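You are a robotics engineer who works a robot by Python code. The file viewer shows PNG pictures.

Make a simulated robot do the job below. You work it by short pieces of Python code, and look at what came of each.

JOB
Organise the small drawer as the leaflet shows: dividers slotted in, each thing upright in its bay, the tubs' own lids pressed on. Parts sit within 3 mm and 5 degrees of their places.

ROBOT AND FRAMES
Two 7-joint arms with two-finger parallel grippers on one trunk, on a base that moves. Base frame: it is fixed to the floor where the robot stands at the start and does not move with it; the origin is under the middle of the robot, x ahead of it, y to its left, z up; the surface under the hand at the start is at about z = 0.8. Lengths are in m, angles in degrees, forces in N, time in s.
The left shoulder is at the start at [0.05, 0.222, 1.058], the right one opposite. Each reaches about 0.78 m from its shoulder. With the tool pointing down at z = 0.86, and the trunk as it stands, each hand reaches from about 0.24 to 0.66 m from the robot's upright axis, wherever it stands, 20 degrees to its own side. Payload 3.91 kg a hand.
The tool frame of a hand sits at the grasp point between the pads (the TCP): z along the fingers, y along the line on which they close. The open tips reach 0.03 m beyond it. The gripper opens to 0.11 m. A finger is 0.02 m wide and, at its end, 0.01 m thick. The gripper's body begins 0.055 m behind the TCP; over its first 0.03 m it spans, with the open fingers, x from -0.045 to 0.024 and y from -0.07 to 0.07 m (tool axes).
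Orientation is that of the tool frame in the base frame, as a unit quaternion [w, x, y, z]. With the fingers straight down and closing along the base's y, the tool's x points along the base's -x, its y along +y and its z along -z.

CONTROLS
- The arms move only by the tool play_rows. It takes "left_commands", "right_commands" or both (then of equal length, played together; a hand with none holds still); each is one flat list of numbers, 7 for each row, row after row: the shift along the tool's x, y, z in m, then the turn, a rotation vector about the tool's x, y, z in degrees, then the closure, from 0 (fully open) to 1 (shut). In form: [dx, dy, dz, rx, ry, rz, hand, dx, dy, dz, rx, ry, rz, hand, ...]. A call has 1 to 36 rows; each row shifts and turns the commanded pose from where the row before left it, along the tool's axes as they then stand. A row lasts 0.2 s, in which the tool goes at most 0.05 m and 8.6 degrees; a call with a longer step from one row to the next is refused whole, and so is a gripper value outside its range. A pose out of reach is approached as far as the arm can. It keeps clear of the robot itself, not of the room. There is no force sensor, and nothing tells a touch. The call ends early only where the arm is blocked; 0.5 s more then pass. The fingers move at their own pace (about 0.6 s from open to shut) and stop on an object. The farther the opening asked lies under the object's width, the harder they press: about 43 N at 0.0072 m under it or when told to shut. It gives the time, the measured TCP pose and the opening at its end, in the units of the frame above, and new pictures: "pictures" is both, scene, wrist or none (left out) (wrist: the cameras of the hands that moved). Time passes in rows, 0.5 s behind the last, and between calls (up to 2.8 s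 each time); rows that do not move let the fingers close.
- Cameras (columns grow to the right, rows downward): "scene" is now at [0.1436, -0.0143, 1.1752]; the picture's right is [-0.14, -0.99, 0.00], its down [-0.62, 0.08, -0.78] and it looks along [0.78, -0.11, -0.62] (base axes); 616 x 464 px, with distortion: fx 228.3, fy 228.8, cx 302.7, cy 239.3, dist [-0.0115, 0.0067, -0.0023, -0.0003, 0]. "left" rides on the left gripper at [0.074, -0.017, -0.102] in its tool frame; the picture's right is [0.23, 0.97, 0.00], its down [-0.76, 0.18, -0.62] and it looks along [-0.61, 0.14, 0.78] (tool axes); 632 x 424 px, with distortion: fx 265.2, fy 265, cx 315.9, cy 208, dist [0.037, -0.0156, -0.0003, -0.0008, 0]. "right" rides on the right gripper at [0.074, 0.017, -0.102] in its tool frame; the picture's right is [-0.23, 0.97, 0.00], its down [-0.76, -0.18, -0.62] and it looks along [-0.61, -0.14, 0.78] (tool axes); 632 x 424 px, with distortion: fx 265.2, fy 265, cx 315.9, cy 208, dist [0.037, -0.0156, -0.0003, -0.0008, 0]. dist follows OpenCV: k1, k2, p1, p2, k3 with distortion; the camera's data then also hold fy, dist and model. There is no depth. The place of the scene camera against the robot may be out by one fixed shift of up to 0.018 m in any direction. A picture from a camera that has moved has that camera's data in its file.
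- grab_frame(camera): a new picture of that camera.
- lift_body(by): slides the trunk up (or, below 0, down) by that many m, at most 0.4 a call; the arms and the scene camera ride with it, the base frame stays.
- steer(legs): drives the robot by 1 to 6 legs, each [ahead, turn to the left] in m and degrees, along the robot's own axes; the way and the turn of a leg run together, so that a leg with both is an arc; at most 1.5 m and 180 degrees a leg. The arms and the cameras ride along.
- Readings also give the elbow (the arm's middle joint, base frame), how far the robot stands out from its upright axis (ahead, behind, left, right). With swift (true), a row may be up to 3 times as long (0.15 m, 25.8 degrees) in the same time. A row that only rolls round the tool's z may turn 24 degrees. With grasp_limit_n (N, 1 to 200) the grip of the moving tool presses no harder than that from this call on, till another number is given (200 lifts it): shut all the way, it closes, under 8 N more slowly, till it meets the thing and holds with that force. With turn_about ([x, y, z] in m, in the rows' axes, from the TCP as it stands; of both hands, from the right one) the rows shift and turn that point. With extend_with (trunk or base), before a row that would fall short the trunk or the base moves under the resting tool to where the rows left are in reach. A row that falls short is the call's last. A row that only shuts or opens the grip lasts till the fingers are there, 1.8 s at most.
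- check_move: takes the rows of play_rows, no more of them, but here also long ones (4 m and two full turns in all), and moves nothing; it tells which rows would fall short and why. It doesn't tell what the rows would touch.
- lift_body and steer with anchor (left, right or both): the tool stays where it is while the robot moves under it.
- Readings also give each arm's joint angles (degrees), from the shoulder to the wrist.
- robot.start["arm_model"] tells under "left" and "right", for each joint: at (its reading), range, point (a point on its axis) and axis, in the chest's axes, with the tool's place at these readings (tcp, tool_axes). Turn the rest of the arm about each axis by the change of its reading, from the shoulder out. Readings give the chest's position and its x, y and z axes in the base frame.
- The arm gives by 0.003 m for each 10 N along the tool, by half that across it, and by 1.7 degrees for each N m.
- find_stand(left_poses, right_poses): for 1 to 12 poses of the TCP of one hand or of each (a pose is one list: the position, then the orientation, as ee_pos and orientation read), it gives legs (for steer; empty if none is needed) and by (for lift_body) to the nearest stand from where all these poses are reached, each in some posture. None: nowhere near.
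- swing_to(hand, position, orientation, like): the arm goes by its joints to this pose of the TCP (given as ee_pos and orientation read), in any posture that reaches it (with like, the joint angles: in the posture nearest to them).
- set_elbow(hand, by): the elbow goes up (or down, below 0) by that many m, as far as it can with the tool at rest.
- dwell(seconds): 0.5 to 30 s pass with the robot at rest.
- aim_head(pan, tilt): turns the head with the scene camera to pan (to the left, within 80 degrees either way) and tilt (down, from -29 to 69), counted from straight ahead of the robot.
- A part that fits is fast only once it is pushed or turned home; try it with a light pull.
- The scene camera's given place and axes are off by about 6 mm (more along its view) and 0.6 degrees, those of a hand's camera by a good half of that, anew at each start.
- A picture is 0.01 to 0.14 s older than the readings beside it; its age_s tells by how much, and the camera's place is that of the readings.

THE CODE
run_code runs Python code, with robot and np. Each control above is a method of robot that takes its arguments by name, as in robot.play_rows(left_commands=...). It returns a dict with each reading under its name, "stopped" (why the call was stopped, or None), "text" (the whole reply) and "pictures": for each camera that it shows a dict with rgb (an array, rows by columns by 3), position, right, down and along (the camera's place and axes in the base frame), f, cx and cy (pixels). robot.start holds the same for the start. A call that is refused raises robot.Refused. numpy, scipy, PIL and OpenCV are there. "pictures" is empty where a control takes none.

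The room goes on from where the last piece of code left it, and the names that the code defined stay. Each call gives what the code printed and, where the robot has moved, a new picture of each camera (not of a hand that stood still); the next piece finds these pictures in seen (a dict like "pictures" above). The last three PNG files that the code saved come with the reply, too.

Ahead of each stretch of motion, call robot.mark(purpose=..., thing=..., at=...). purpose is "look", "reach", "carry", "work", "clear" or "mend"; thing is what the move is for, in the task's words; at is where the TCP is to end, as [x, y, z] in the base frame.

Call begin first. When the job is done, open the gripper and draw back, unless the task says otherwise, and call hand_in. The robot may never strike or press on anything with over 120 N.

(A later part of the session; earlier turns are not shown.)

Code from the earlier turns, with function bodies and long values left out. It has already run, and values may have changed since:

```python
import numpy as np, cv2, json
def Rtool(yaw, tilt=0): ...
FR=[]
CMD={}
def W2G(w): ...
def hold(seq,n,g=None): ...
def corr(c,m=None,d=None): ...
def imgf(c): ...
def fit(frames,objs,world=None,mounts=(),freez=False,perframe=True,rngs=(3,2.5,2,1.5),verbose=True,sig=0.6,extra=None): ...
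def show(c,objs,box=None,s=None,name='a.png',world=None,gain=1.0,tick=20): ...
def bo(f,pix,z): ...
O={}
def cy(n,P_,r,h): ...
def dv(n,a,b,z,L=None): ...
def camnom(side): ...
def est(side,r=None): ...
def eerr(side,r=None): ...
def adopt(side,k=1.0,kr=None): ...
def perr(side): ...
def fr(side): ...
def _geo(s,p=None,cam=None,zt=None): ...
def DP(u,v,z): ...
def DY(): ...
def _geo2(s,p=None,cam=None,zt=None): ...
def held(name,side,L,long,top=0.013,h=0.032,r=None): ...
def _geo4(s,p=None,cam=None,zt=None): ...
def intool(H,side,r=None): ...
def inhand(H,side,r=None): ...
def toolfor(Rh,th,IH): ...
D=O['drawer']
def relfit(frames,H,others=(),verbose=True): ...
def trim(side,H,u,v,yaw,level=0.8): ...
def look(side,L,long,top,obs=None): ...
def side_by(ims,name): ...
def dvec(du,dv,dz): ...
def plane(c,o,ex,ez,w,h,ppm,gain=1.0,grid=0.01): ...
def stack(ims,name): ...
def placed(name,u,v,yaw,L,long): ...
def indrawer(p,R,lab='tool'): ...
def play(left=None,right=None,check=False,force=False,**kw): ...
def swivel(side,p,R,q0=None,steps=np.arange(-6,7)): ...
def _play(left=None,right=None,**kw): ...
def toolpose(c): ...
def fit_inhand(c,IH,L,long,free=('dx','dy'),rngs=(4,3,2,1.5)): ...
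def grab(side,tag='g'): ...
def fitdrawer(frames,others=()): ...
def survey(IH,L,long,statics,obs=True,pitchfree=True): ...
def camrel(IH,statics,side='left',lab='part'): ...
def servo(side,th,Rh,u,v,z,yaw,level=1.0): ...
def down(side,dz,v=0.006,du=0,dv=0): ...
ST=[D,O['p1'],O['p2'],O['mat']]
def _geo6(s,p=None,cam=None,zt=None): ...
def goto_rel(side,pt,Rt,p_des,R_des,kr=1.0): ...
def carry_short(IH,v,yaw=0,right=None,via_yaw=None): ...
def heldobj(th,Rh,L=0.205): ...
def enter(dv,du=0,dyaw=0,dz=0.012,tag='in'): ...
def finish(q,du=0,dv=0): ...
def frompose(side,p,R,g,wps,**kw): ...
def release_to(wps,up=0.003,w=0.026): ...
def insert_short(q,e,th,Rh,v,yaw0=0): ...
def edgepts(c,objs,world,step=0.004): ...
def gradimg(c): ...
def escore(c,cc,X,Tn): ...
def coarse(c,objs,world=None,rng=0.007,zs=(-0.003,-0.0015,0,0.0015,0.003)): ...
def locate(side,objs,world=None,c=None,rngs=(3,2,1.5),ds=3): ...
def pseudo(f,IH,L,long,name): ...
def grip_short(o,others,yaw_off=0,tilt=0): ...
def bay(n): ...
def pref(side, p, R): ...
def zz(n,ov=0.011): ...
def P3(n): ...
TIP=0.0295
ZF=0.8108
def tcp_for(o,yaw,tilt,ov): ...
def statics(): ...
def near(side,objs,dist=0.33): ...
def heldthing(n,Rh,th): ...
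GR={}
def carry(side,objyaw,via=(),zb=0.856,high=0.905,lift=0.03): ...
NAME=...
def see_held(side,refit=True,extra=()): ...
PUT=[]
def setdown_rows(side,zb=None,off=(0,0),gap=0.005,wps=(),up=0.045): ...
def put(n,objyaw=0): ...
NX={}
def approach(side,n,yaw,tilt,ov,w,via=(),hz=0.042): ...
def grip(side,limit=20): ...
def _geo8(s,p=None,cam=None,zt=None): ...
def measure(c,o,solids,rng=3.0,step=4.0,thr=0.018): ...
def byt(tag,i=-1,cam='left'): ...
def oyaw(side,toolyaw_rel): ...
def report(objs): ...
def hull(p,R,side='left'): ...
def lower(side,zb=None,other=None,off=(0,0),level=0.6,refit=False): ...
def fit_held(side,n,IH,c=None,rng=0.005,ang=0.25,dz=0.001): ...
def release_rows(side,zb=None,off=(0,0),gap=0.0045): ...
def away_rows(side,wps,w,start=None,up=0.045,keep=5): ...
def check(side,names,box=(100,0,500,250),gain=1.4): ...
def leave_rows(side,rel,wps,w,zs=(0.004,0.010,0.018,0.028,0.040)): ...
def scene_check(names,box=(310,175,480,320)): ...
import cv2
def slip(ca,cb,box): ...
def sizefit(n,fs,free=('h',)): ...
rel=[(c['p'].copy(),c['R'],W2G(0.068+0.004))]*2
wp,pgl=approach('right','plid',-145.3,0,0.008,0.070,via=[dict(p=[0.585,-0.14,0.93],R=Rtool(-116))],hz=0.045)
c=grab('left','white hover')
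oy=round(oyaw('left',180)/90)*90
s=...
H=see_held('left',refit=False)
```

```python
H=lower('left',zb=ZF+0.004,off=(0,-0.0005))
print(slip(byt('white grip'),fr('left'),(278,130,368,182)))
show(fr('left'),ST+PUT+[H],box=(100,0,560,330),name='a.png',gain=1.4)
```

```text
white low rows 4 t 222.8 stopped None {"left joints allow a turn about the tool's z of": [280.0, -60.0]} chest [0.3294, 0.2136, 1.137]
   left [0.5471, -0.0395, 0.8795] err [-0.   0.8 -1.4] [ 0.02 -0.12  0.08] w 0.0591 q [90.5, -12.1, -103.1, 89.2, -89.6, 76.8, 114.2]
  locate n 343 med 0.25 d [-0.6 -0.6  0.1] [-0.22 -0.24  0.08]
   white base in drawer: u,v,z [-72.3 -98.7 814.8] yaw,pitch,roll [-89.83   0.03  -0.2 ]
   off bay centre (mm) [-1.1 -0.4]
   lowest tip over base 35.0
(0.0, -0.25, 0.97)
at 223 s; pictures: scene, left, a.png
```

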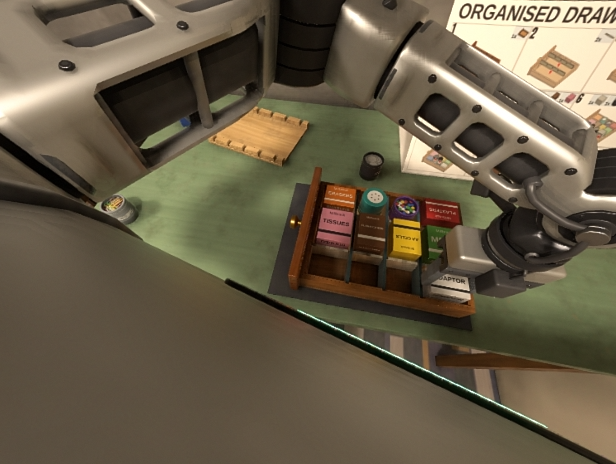

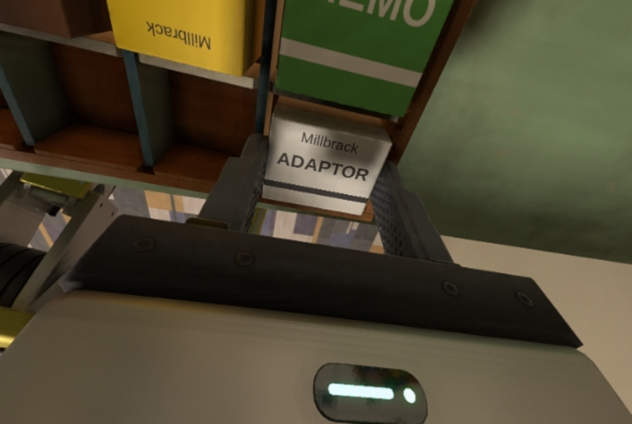

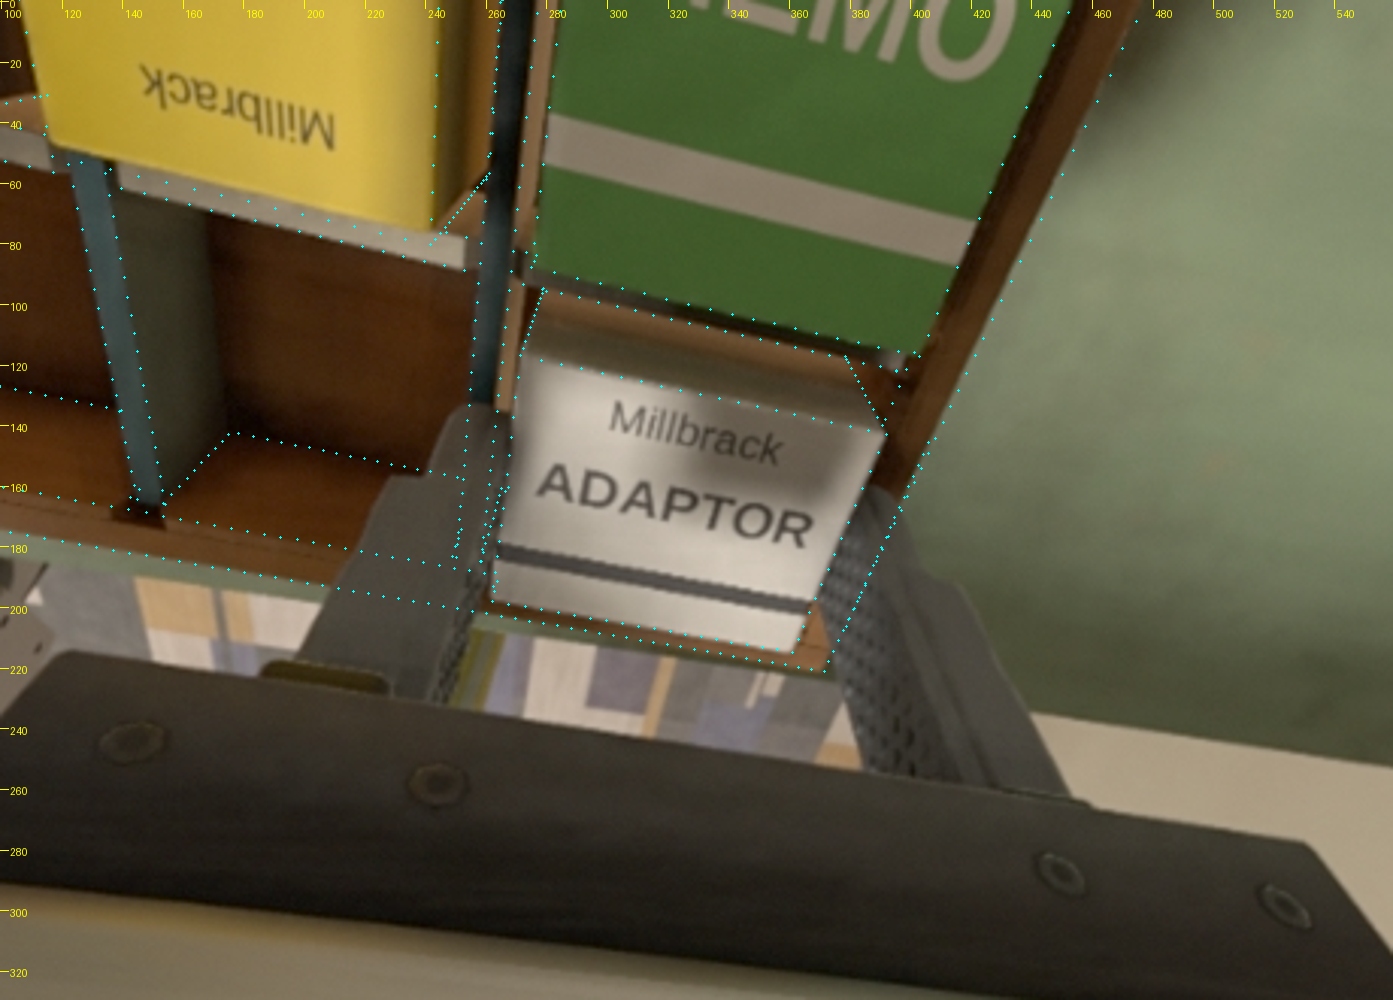

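```python
cs=corr(fr('scene'))
def onplane(cc,uv,z):
    K=np.array([[cc['f'],0,cc['cx']],[0,cc['fy'],cc['cy']],[0,0,1]]);x=cv2.undistortPoints(np.array([[uv]],float),K,np.array(cc['dist'],float))[0,0]
    d=np.array(cc['along'])+x[0]*np.array(cc['right'])+x[1]*np.array(cc['down']);p=np.array(cc['position']);return p+d*(z-p[2])/d[2]
c=byt('plid hover',cam='scene');cs=corr(c) if 'd' in c else corr(dict(c,d=np.zeros(6)))
A_,B_=onplane(cs,(402,171),0.8014),onplane(cs,(400,124),0.8014);print(A_,B_,onplane(cs,(590,193),0.8014))
e=(B_-A_)[:2];e/=np.linalg.norm(e);nrm=np.array([-e[1],e[0]])
for yaw in(135,150,165,180):
    p,R=tcp_for(O['ktub'],yaw,0,0.009)
    pts=[[0.10,-0.045,-0.11],[0.10,0.01,-0.11],[0.024,0.07,-0.06],[0.024,-0.07,-0.06],[-0.045,0.07,-0.06],[-0.045,-0.07,-0.06]]
    print(yaw,[(round(float(((p+R@q)[:2]-A_[:2])@nrm),3),round(float(((p+R@q)[:2]-A_[:2])@e),3)) for q in np.array(pts)])
```

```text
[ 0.84661616 -0.05090882  0.8014    ] [ 1.02735794 -0.08428181  0.8014    ] [ 0.7711108  -0.47094079  0.8014    ]
135 [(0.063, 0.085), (0.017, 0.054), (0.011, -0.043), (0.126, 0.037), (0.05, -0.1), (0.166, -0.02)]
150 [(0.091, 0.086), (0.04, 0.068), (0.008, -0.024), (0.14, 0.023), (0.031, -0.089), (0.163, -0.042)]
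165 [(0.119, 0.08), (0.065, 0.076), (0.011, -0.004), (0.15, 0.007), (0.016, -0.073), (0.156, -0.062)]
180 [(0.145, 0.067), (0.091, 0.077), (0.018, 0.013), (0.156, -0.012), (0.005, -0.054), (0.143, -0.08)]
at 223 s; pictures: none, as the robot has not moved
```

```python
rel=release_rows('left',zb=0.8122,off=(0,-0.0004),gap=0.007)
wp,pg=approach('left','ktub',152,0,0.0095,0.066,via=[dict(p=[0.72,0.02,0.925],R=Rtool(157))])
sl=hold(leave_rows('left',rel,wp,0.066,zs=(0.005,0.014,0.026,0.040)),1);sl=[(p,R,rel[-1][2] if i>=len(rel) else g) for i,(p,R,g) in enumerate(sl)];print(len(sl))
robot.mark(purpose="clear",thing=NAME['white'],at=list(sl[-1][0]))
r=play(left=sl,tag='ktub hover');put('white',-90);perr('left')
scene_check(['red','ptub','teal','orange','green','yellow','brown','pink','white'])
locate('left',[O['ktub'],D,O['mat']],statics()+PUT)
c=fr('left');c['world']=statics()+PUT
print(O['ktub'].p,O['ktub'].fixed)
show(fr('left'),[O['ktub']],name='a.png',gain=2.0)
```

```text
17
ktub hover rows 17 t 226.8 stopped None {"left joints allow a turn about the tool's z of": [220.0, -120.0]} chest [0.3294, 0.2136, 1.137]
   left [0.8388, 0.034, 0.9113] err [-0.3 -0.3  0.6] [ 0.22 -0.06 -0.02] w 0.066 q [91.1, 12.0, -99.6, 64.3, -85.0, 82.3, 48.8]
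  fused err left [-0.2  0.5  0.3] [ 0.2   0.01 -0.01]
  locate n 513 med 0.17 d [ 0.3 -0.6  0.4] [ 0.01 -0.02  0.02]
   red off [ 2.  -0.1] yaw 0.35
   ptub off [-1.4 -0.2] yaw 
   teal off [-0.1  1.8] yaw 
   orange off [ 0.5 -0.5] yaw -0.28
   green off [-0.6 -0.4] yaw 0.36
   yellow off [0.  0.1] yaw 0.37
   brown off [0.4 1. ] yaw 0.76
   pink off [ 1.  -1.6] yaw 0.75
   white off [ 0.4 -1. ] yaw 0.37
  locate n 190 med 0.47 d [ 0.5  0.4 -0.1] [ 0.    0.09 -0.07]
{'x': np.float64(0.8391048877105068), 'y': np.float64(0.034273757797914785), 'r': 0.0233, 'h': 0.0473, 'ri': 0.0204} set()
at 227 s; pictures: scene, left, b.png, a.png
```

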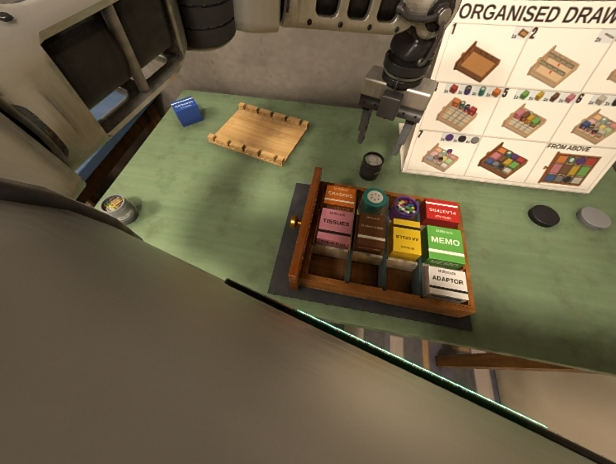

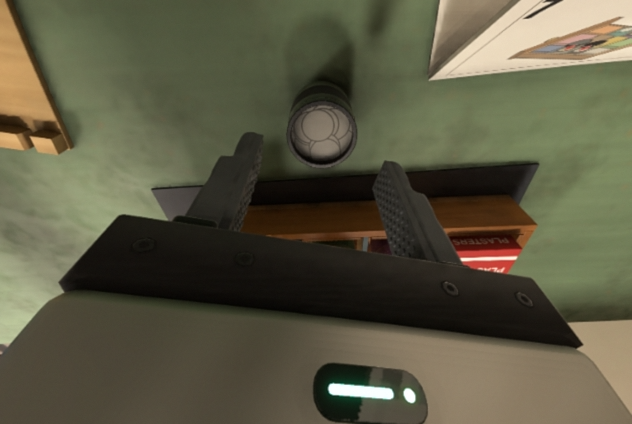

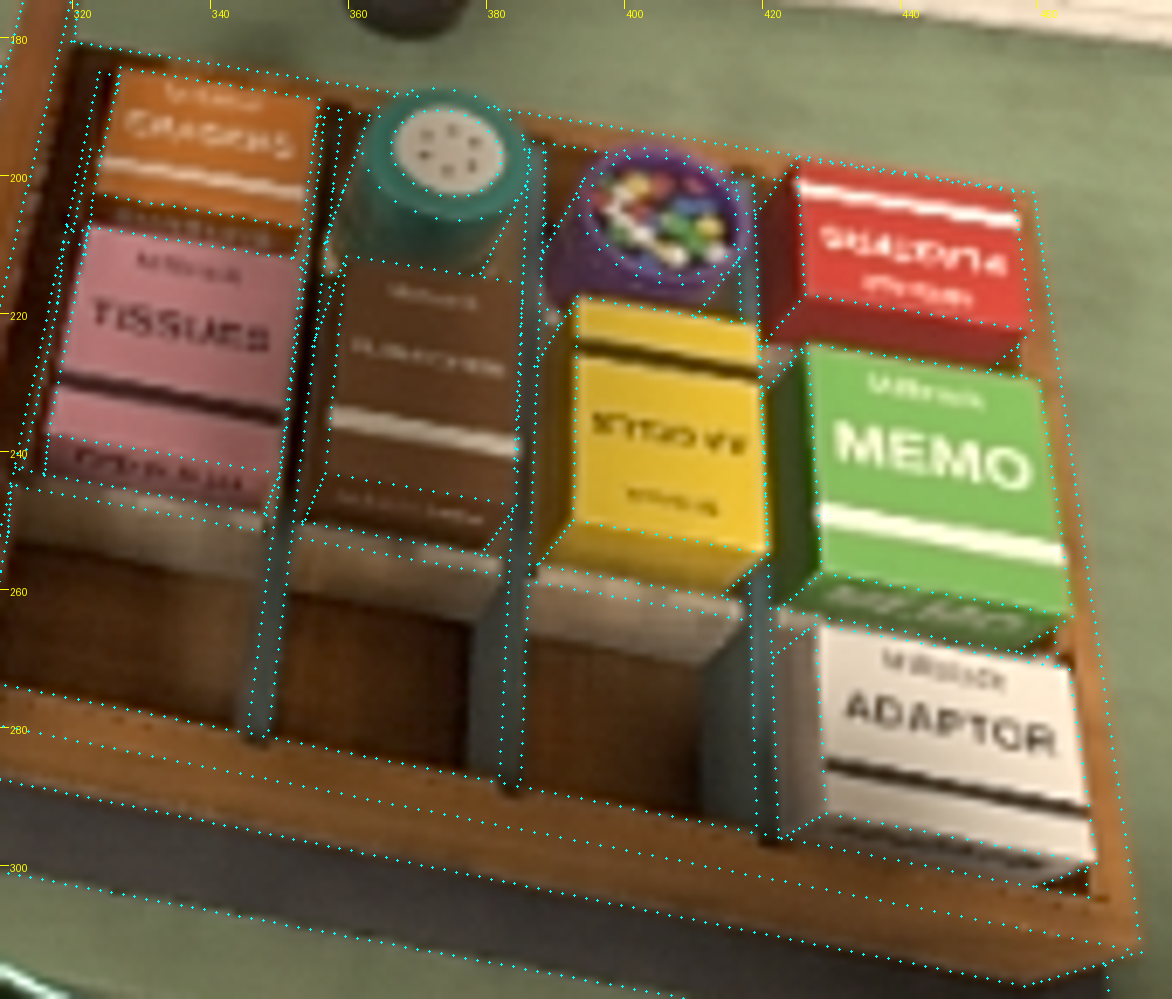

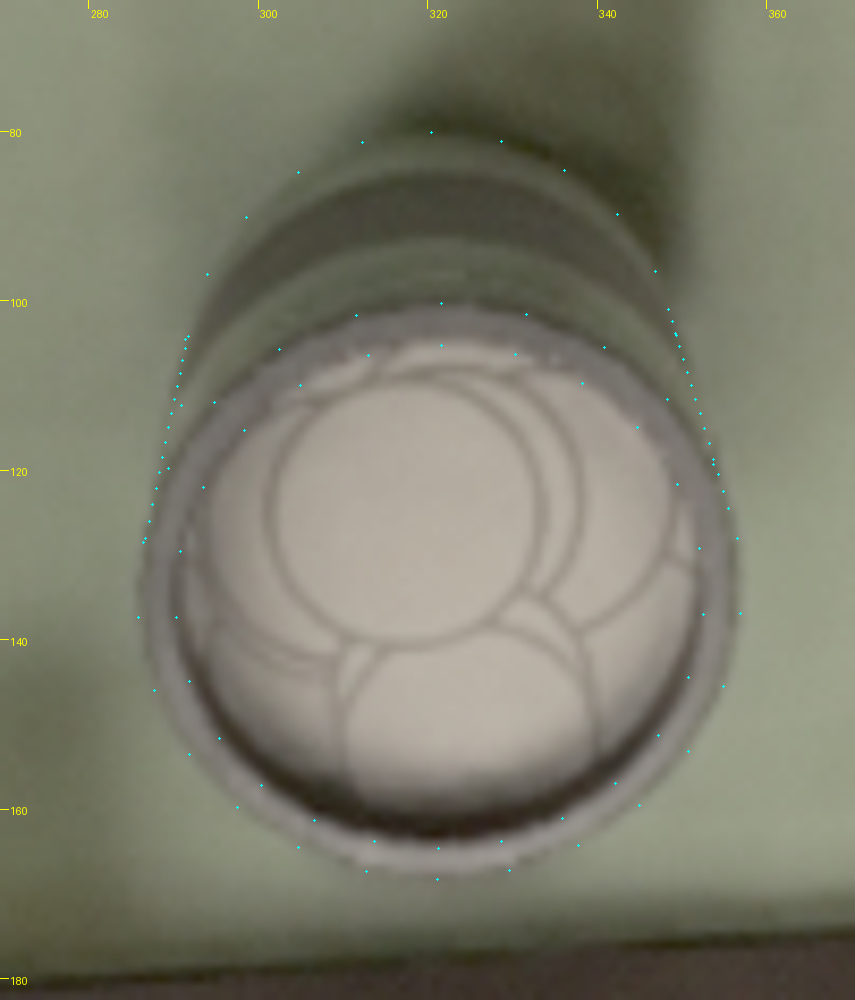

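```python
o=O['ktub'];o.fixed={'r','ri'};o.prior={'h':(0.0473,0.001)}
fit([c],[o],perframe=False,rngs=(2,1.5));o.fixed={'r','ri','h'}
locate('left',[O['ktub'],D,O['mat']],statics()+PUT)
robot.mark(purpose="reach",thing=NAME['ktub'],at=list(pg))
H=grip('left',30);adopt('left',0.9,0.6)
print(GR['left']['wid'],'overlap',O['ktub'].p['h']-(GR['left']['IH'][1][2]-TIP))
show(fr('left'),[H],name='a.png',gain=2.0)
oy=oyaw('left',133)
s=carry('left',oy,via=[dict(p=[0.80,0.034,0.958],R=Rtool(148))],high=0.892,lift=0.04,zb=0.861)
print(len(s),s[-1][0]);play(left=s,check=True)
```

```text
ktub x=839.2(0.3) y=34.2(0.1) h=47.5(0.6) n 94 med 0.42
  locate n 189 med 0.48 d [ 0.6  0.5 -0.2] [ 0.02  0.08 -0.06]
ktub grip rows 5 t 228.9 stopped None {"left joints allow a turn about the tool's z of": [220.0, -120.0]} chest [0.3294, 0.2137, 1.137]
   left [0.84, 0.0332, 0.8677] err [ 0.1 -0.4 -0.8] [-0.11  0.1   0.3 ] w 0.0461 q [86.7, 10.8, -101.1, 61.6, -87.3, 78.0, 47.9]
  fused err left [ 0.9 -0.4 -1. ] [-0.08  0.03  0.22]
  held ktub base in tool [-1.5 -0.1 66.7] moved [ 1.2 -0.4  0.9] turned [-0.01  0.09  0.  ] n 86 med 0.32
0.0461 overlap 0.010336798497173671
17 [0.56174202 0.02558204 0.92769533]
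17 rows: every row is in reach
at 229 s; pictures: scene, left, a.png
```

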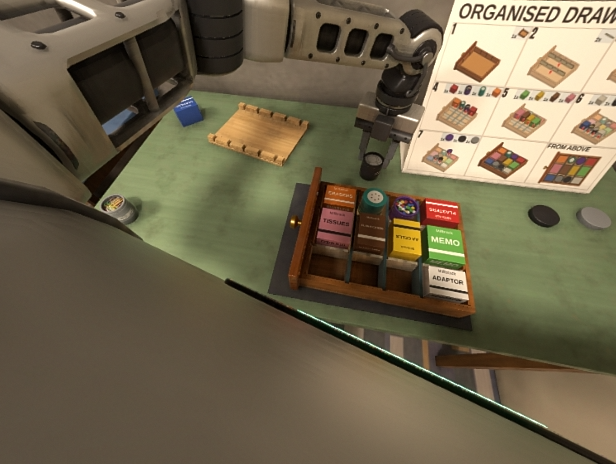

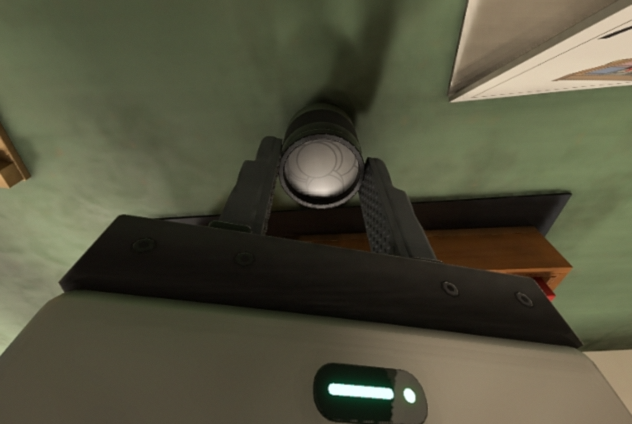

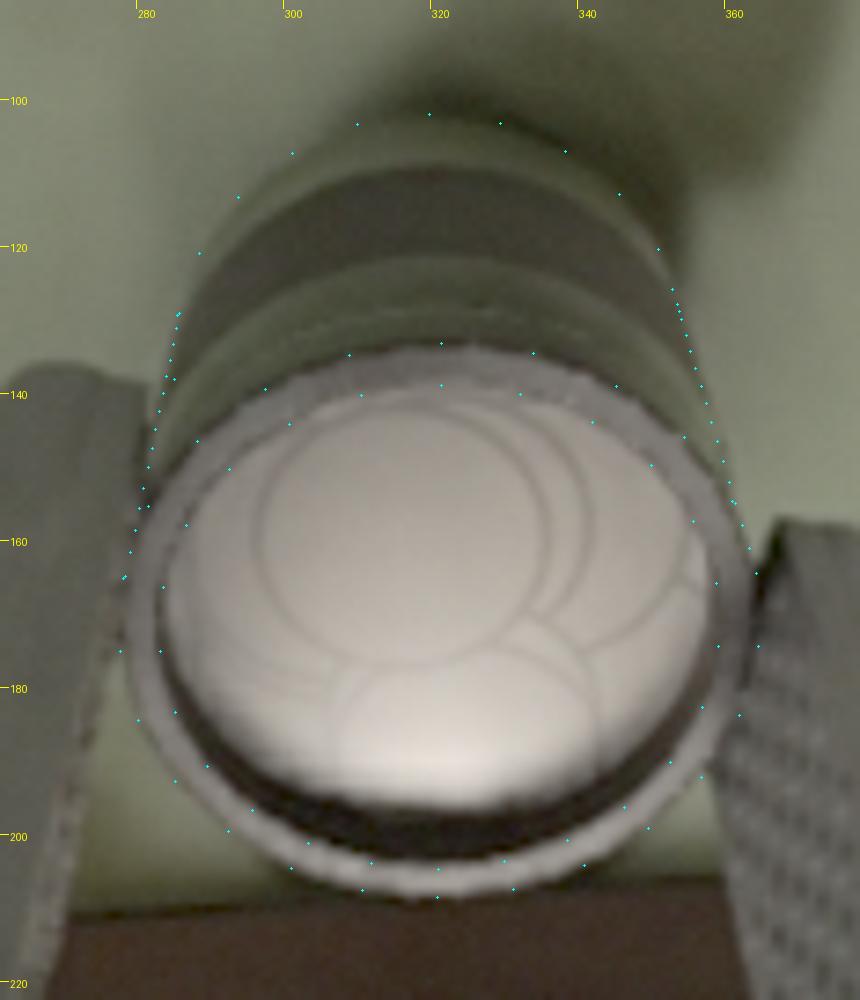

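```python
r=play(left=s,tag='ktub over');perr('left')
print(slip(byt('ktub grip'),fr('left'),(290,140,355,200)))
H=see_held('left',refit=True)
show(fr('left'),ST+PUT+[H],box=(140,0,520,280),name='a.png',gain=1.6)
```

```text
ktub over rows 17 t 232.4 stopped None {"left joints allow a turn about the tool's z of": [240.0, -100.0]} chest [0.3295, 0.2131, 1.1399]
   left [0.5603, 0.0278, 0.9297] err [-1.4  2.2  2. ] [ 0.18  0.3  -0.25] w 0.0461 q [95.0, 0.9, -98.0, 107.3, -87.4, 80.8, 71.4]
  fused err left [-1.4  1.4  1.3] [ 0.15  0.22 -0.19]
(-0.5, 0.5, 0.81)
  held ktub base in tool [-1.2  0.  66.5] moved [ 0.3  0.1 -0.2] turned [-0.02 -0.   -0.  ] n 96 med 0.27
  locate n 798 med 0.36 d [-0.1  1.2  1.5] [0.03 0.02 0.18]
   ktub base in drawer: u,v,z [-74.  -30.3 861.3] yaw,pitch,roll [-19.33   0.2   -0.11]
   off bay centre (mm) [-2.8  0.9]
   lowest tip over base 36.8
at 232 s; pictures: scene, left, a.png
```

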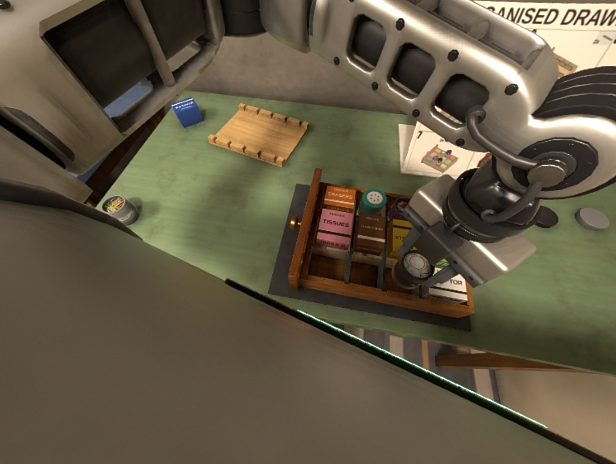

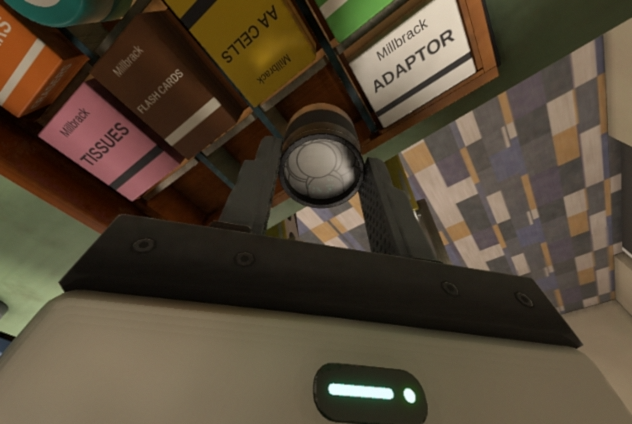

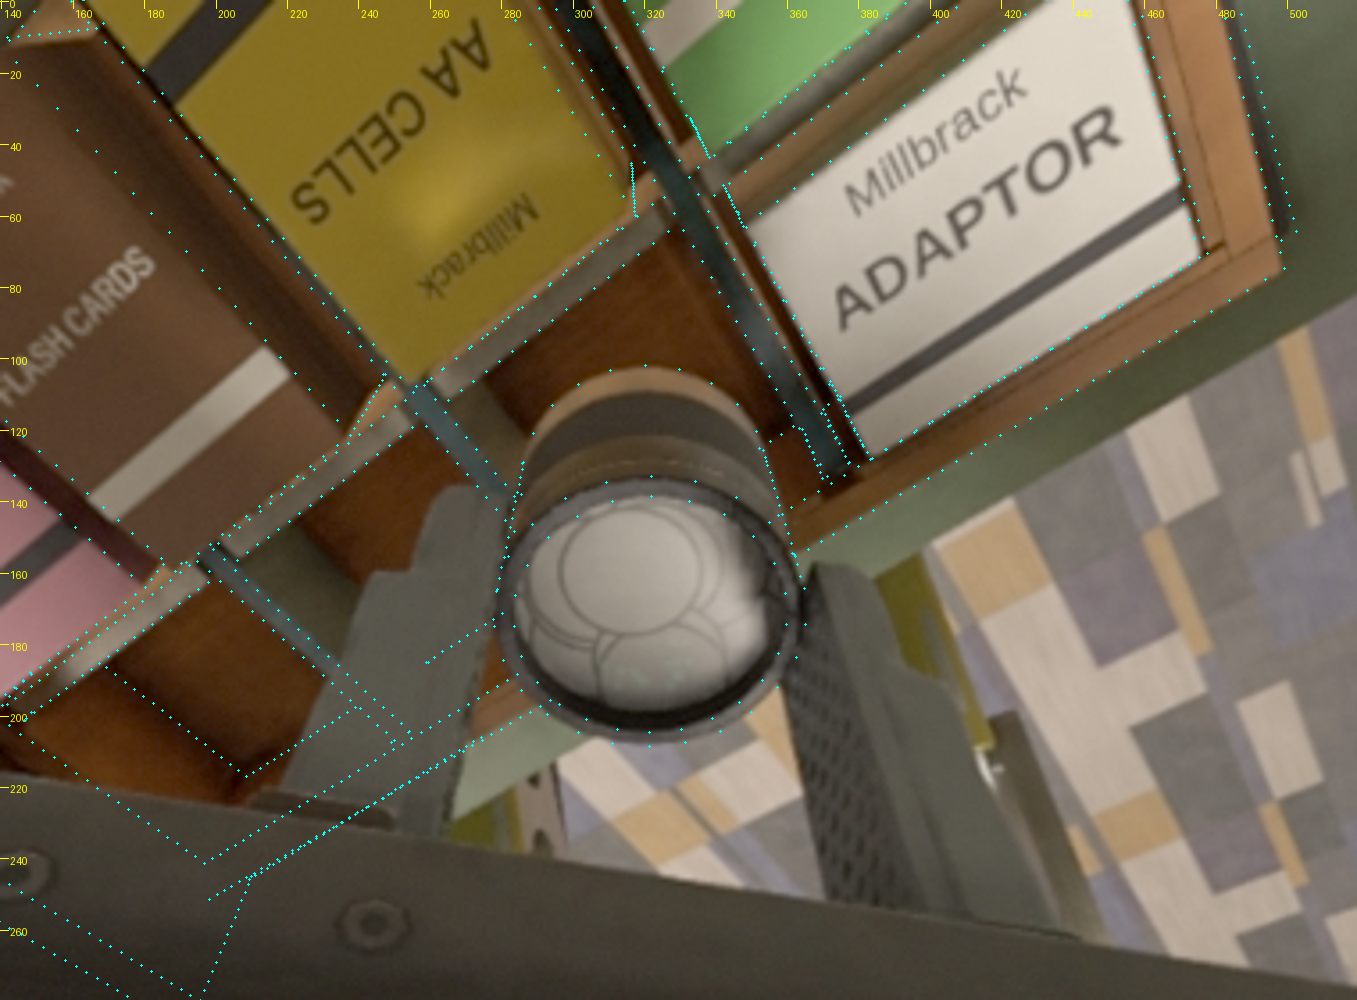

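```python
c=fr('left');locate('left',ST,ST+PUT+[H]);c['world']=ST+PUT+[H]
for n in('yellow','brown','pink','white'): sizefit(n,[c],('h',))
H=see_held('left',refit=False)
H=lower('left',zb=ZF+0.004)
print(slip(byt('ktub over'),fr('left'),(290,140,355,200)))
show(fr('left'),ST+PUT+[H],box=(140,0,520,280),name='a.png',gain=1.6)
```

```text
locate n 340 med 0.24 d [0.5 1.4 1. ] [-0.01 -0.11  0.12]
yellow x=629.5(0.1) y=11.3(0.2) yaw=167.90(0.30) h=53.4(0.6) n 80 med 0.09
   yellow off [-0.8 -0.5] yaw 0.23
brown x=643.6(0.2) y=72.7(0.3) yaw=-12.20(0.32) h=53.0(0.5) n 92 med 0.15
   brown off [-0.1  1.4] yaw 0.13
pink x=658.0(0.2) y=137.0(0.4) yaw=-102.32(0.25) h=46.8(0.5) n 97 med 0.16
   pink off [0.2 0.2] yaw 0.02
white x=546.1(0.2) y=-38.8(0.1) yaw=-102.24(0.25) h=45.1(0.4) n 113 med 0.23
   white off [-0.5 -0.2] yaw 0.1
  locate n 844 med 0.23 d [0.2 1.3 0.9] [-0.05 -0.05  0.16]
   ktub base in drawer: u,v,z [-74.  -30.4 862. ] yaw,pitch,roll [-19.36   0.26  -0.02]
   off bay centre (mm) [-2.8  0.8]
   lowest tip over base 36.8
ktub low rows 5 t 233.8 stopped None {"left joints allow a turn about the tool's z of": [240.0, -100.0]} chest [0.3295, 0.2131, 1.1399]
   left [0.5623, 0.0259, 0.8805] err [-1.9  1.6 -0. ] [ 0.16 -0.17  0.01] w 0.0461 q [90.5, -0.1, -103.7, 105.7, -93.6, 76.9, 71.7]
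  locate n 637 med 0.27 d [-0.   0.3  1.3] [0.07 0.01 0.11]
   ktub base in drawer: u,v,z [-70.4 -30.1 813.2] yaw,pitch,roll [-19.28  -0.29   0.13]
   off bay centre (mm) [0.8 1.1]
   lowest tip over base 36.8
(0.0, 0.0, 0.75)
at 234 s; pictures: scene, left, a.png
```

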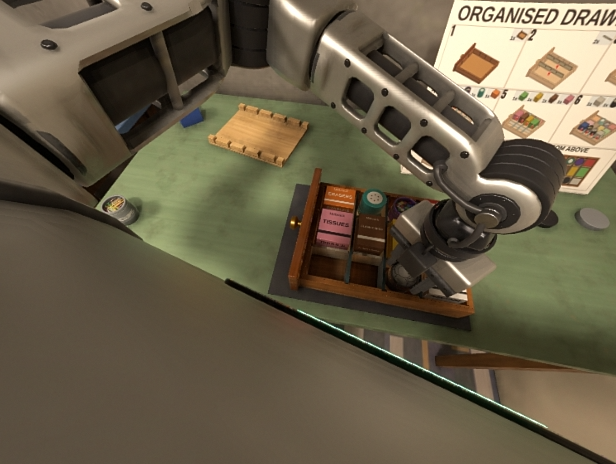

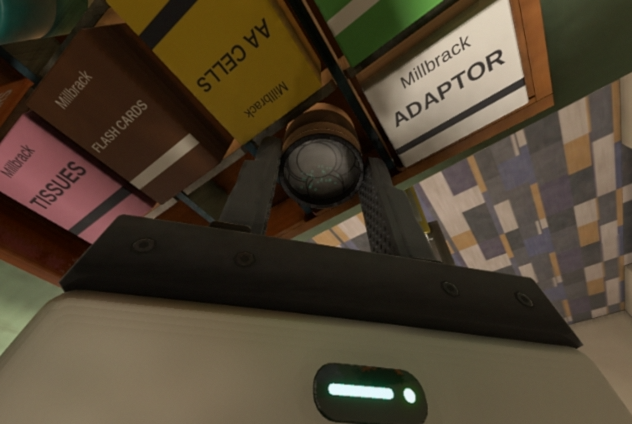

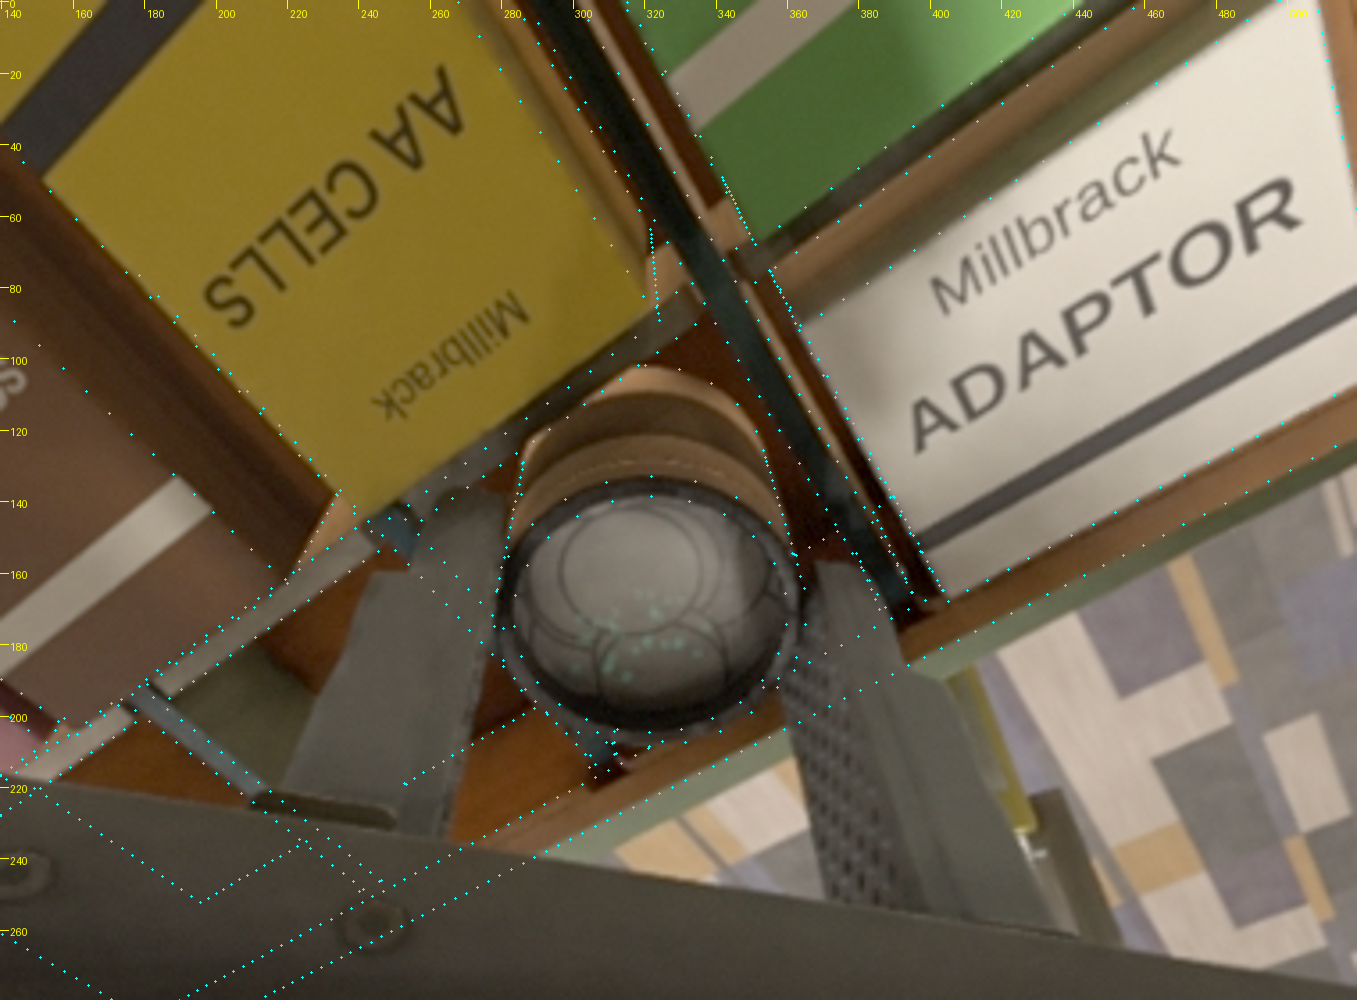

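```python
rel=release_rows('left',zb=0.8110,off=(-0.0002,0.0003),gap=0.005)
wp,pg=approach('left','gtub',85,0,0.0095,0.066,via=[dict(p=[0.62,0.10,0.935],R=Rtool(116)),dict(p=[0.725,0.29,0.94],R=Rtool(104))])
sl=hold(leave_rows('left',rel,wp,0.066),1);print(len(sl))
robot.mark(purpose="clear",thing=NAME['ktub'],at=list(sl[-1][0]))
r=play(left=sl,tag='gtub hover');put('ktub');perr('left')
scene_check(['red','ptub','teal','orange','green','yellow','brown','pink','white','ktub'])
locate('left',[O['gtub']],statics()+PUT)
show(fr('left'),[O['gtub']],name='a.png',gain=1.5)
```

```text
25
gtub hover rows 25 t 239.2 stopped None {"left joints allow a turn about the tool's z of": [100.0, -240.0]} chest [0.3296, 0.2126, 1.1384]
   left [0.7183, 0.5809, 0.9087] err [-0.3  0.3 -2. ] [ 0.16 -0.01 -0.27] w 0.0661 q [100.0, 122.4, -103.8, 123.1, -97.5, 88.6, -68.8]
  fused err left [ 0.   0.9 -2.2] [ 0.19  0.08 -0.24]
  locate n 499 med 0.19 d [ 0.1 -0.5  0.4] [ 0.02 -0.01  0.03]
   red off [ 2. -0.] yaw 0.63
   ptub off [-1.5 -0.2] yaw 
   teal off [-0.1  1.7] yaw 
   orange off [ 0.6 -0.4] yaw -0.17
   green off [-0.7 -0.4] yaw 0.59
   yellow off [-0.6  0.5] yaw 0.36
   brown off [0.6 1. ] yaw 0.92
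   pink off [ 0.4 -1.4] yaw 0.06
   white off [ 0.4 -0.9] yaw 0.37
   ktub off [0.8 0.4] yaw 
  locate n 89 med 0.14 d [-0.7 -0.3 -1.3] [ 0.02 -0.02 -0.  ]
at 239 s; pictures: scene, left, b.png, a.png
```

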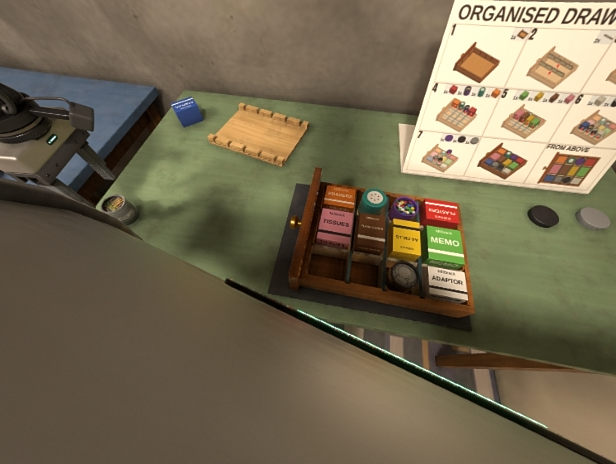

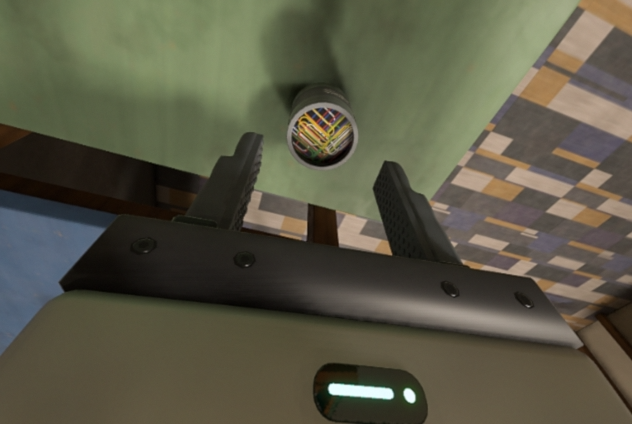

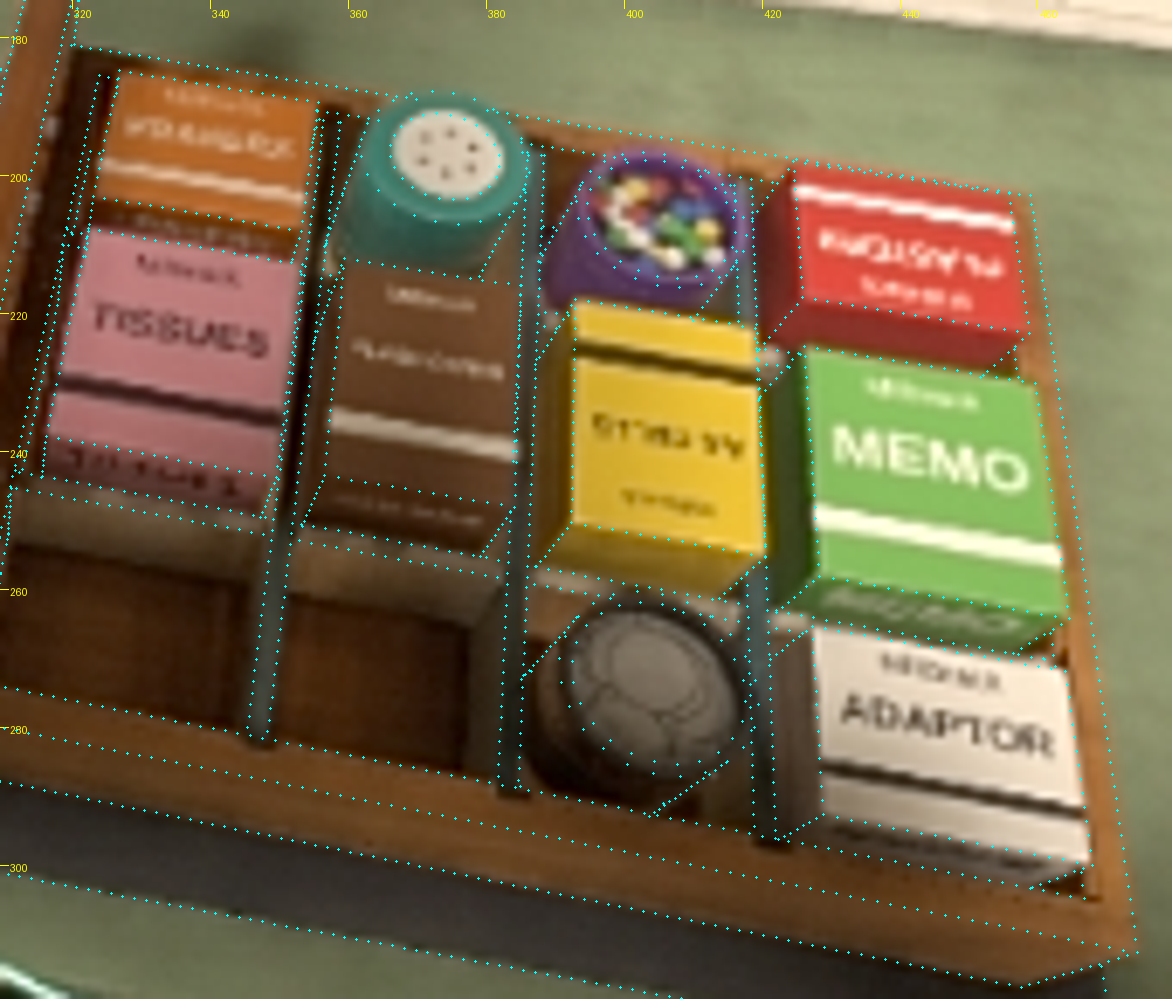

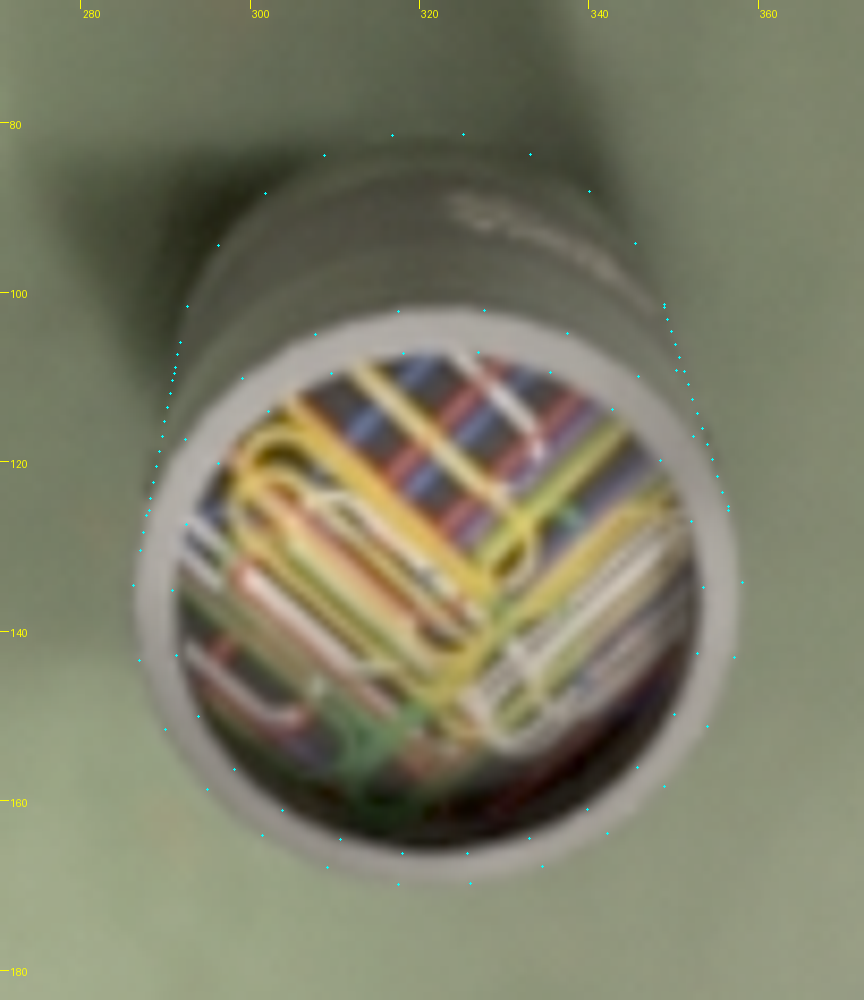

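```python
robot.mark(purpose="reach",thing=NAME['gtub'],at=list(pg))
H=grip('left',30);adopt('left',0.9,0.6)
print(GR['left']['wid'],'overlap',O['gtub'].p['h']-(GR['left']['IH'][1][2]-TIP))
show(fr('left'),[H],name='a.png',gain=1.5)
oy=oyaw('left',133)
s=carry('left',oy,via=[dict(p=[0.735,0.46,0.945],R=Rtool(92)),dict(p=[0.725,0.30,0.97],R=Rtool(102)),dict(p=[0.655,0.18,0.97],R=Rtool(112))],high=0.898,lift=0.03,zb=0.862)
print(len(s),s[-1][0]);play(left=s,check=True)
```

```text
gtub grip rows 5 t 241.1 stopped None {"left joints allow a turn about the tool's z of": [100.0, -250.0]} chest [0.3295, 0.2126, 1.1389]
   left [0.7176, 0.5803, 0.8694] err [ 0.1  0.3 -1. ] [ 0.39 -0.3  -0.36] w 0.0461 q [99.6, 121.9, -112.0, 122.0, -102.0, 80.8, -68.1]
  fused err left [-0.1  0.  -1.4] [ 0.36 -0.25 -0.35]
  held gtub base in tool [ 0.   0.1 68. ] moved [0.8 1.1 0.8] turned [ 0.08  0.04 -0.  ] n 89 med 0.15
0.0461 overlap 0.008802536805689674
21 [0.57401232 0.08617945 0.92999677]
21 rows: every row is in reach
at 241 s; pictures: scene, left, a.png
```

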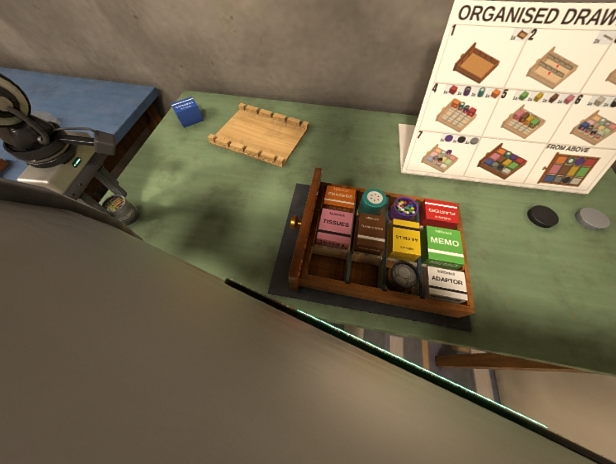

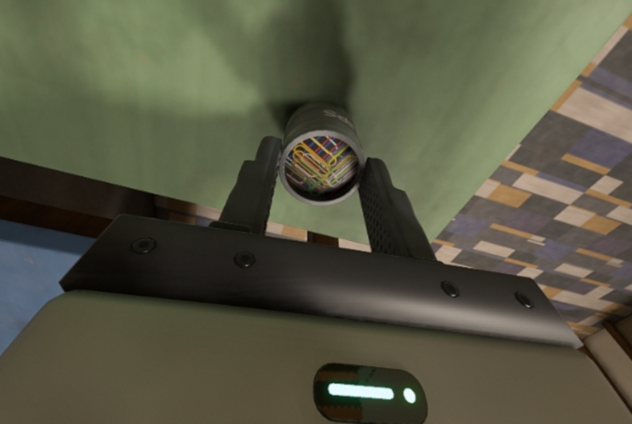

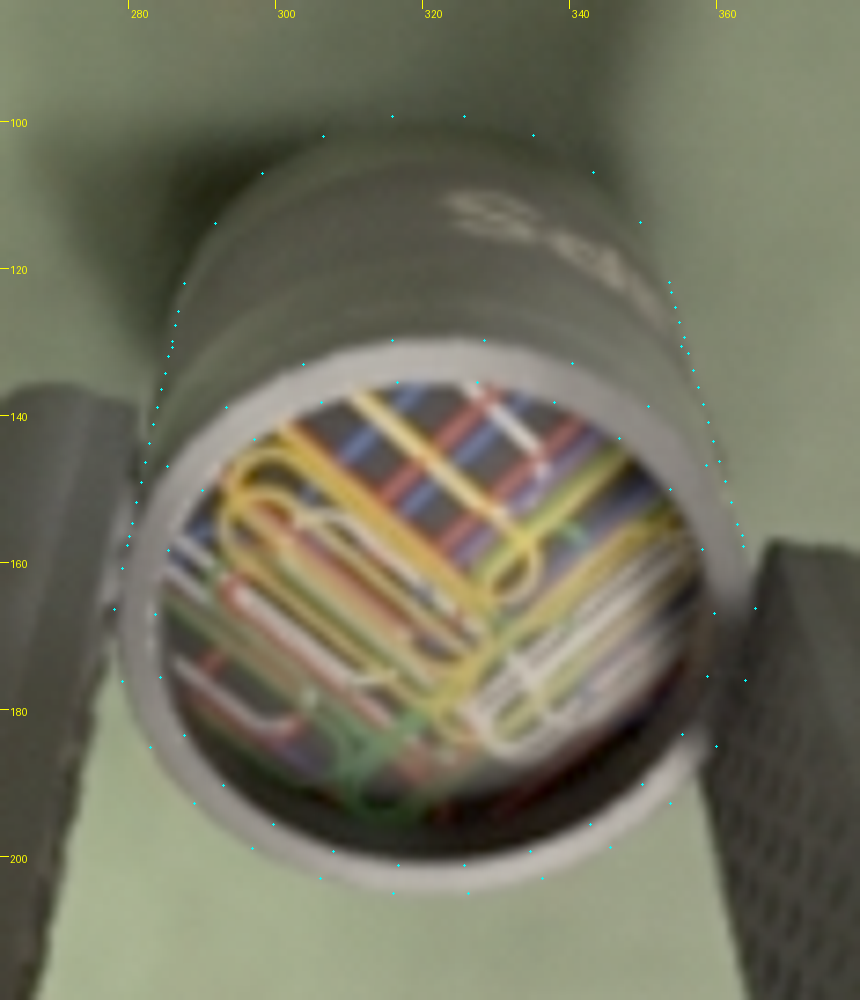

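```python
r=play(left=s,tag='gtub over');perr('left')
print(slip(byt('gtub grip'),fr('left'),(290,140,355,195)))
H=see_held('left',refit=False)
show(fr('left'),ST+PUT+[H],box=(140,0,520,280),name='a.png',gain=1.6)
```

```text
gtub over rows 21 t 245.4 stopped None {"left joints allow a turn about the tool's z of": [240.0, -100.0]} chest [0.3305, 0.2133, 1.1368]
   left [0.5749, 0.0868, 0.9362] err [0.9 0.6 6.2] [-0.04  0.32  0.01] w 0.046 q [99.7, 11.7, -100.2, 120.6, -85.5, 78.1, 73.0]
  fused err left [0.8 1.  6.1] [-0.11  0.33 -0.04]
(0.0, -0.25, 0.84)
  locate n 608 med 0.32 d [0.5 0.8 0.8] [-0.07 -0.07  0.08]
   gtub base in drawer: u,v,z [-72.2  31.4 867.8] yaw,pitch,roll [47.98  0.39  0.12]
   off bay centre (mm) [-1.1  1.5]
   lowest tip over base 38.4
at 245 s; pictures: scene, left, a.png
```

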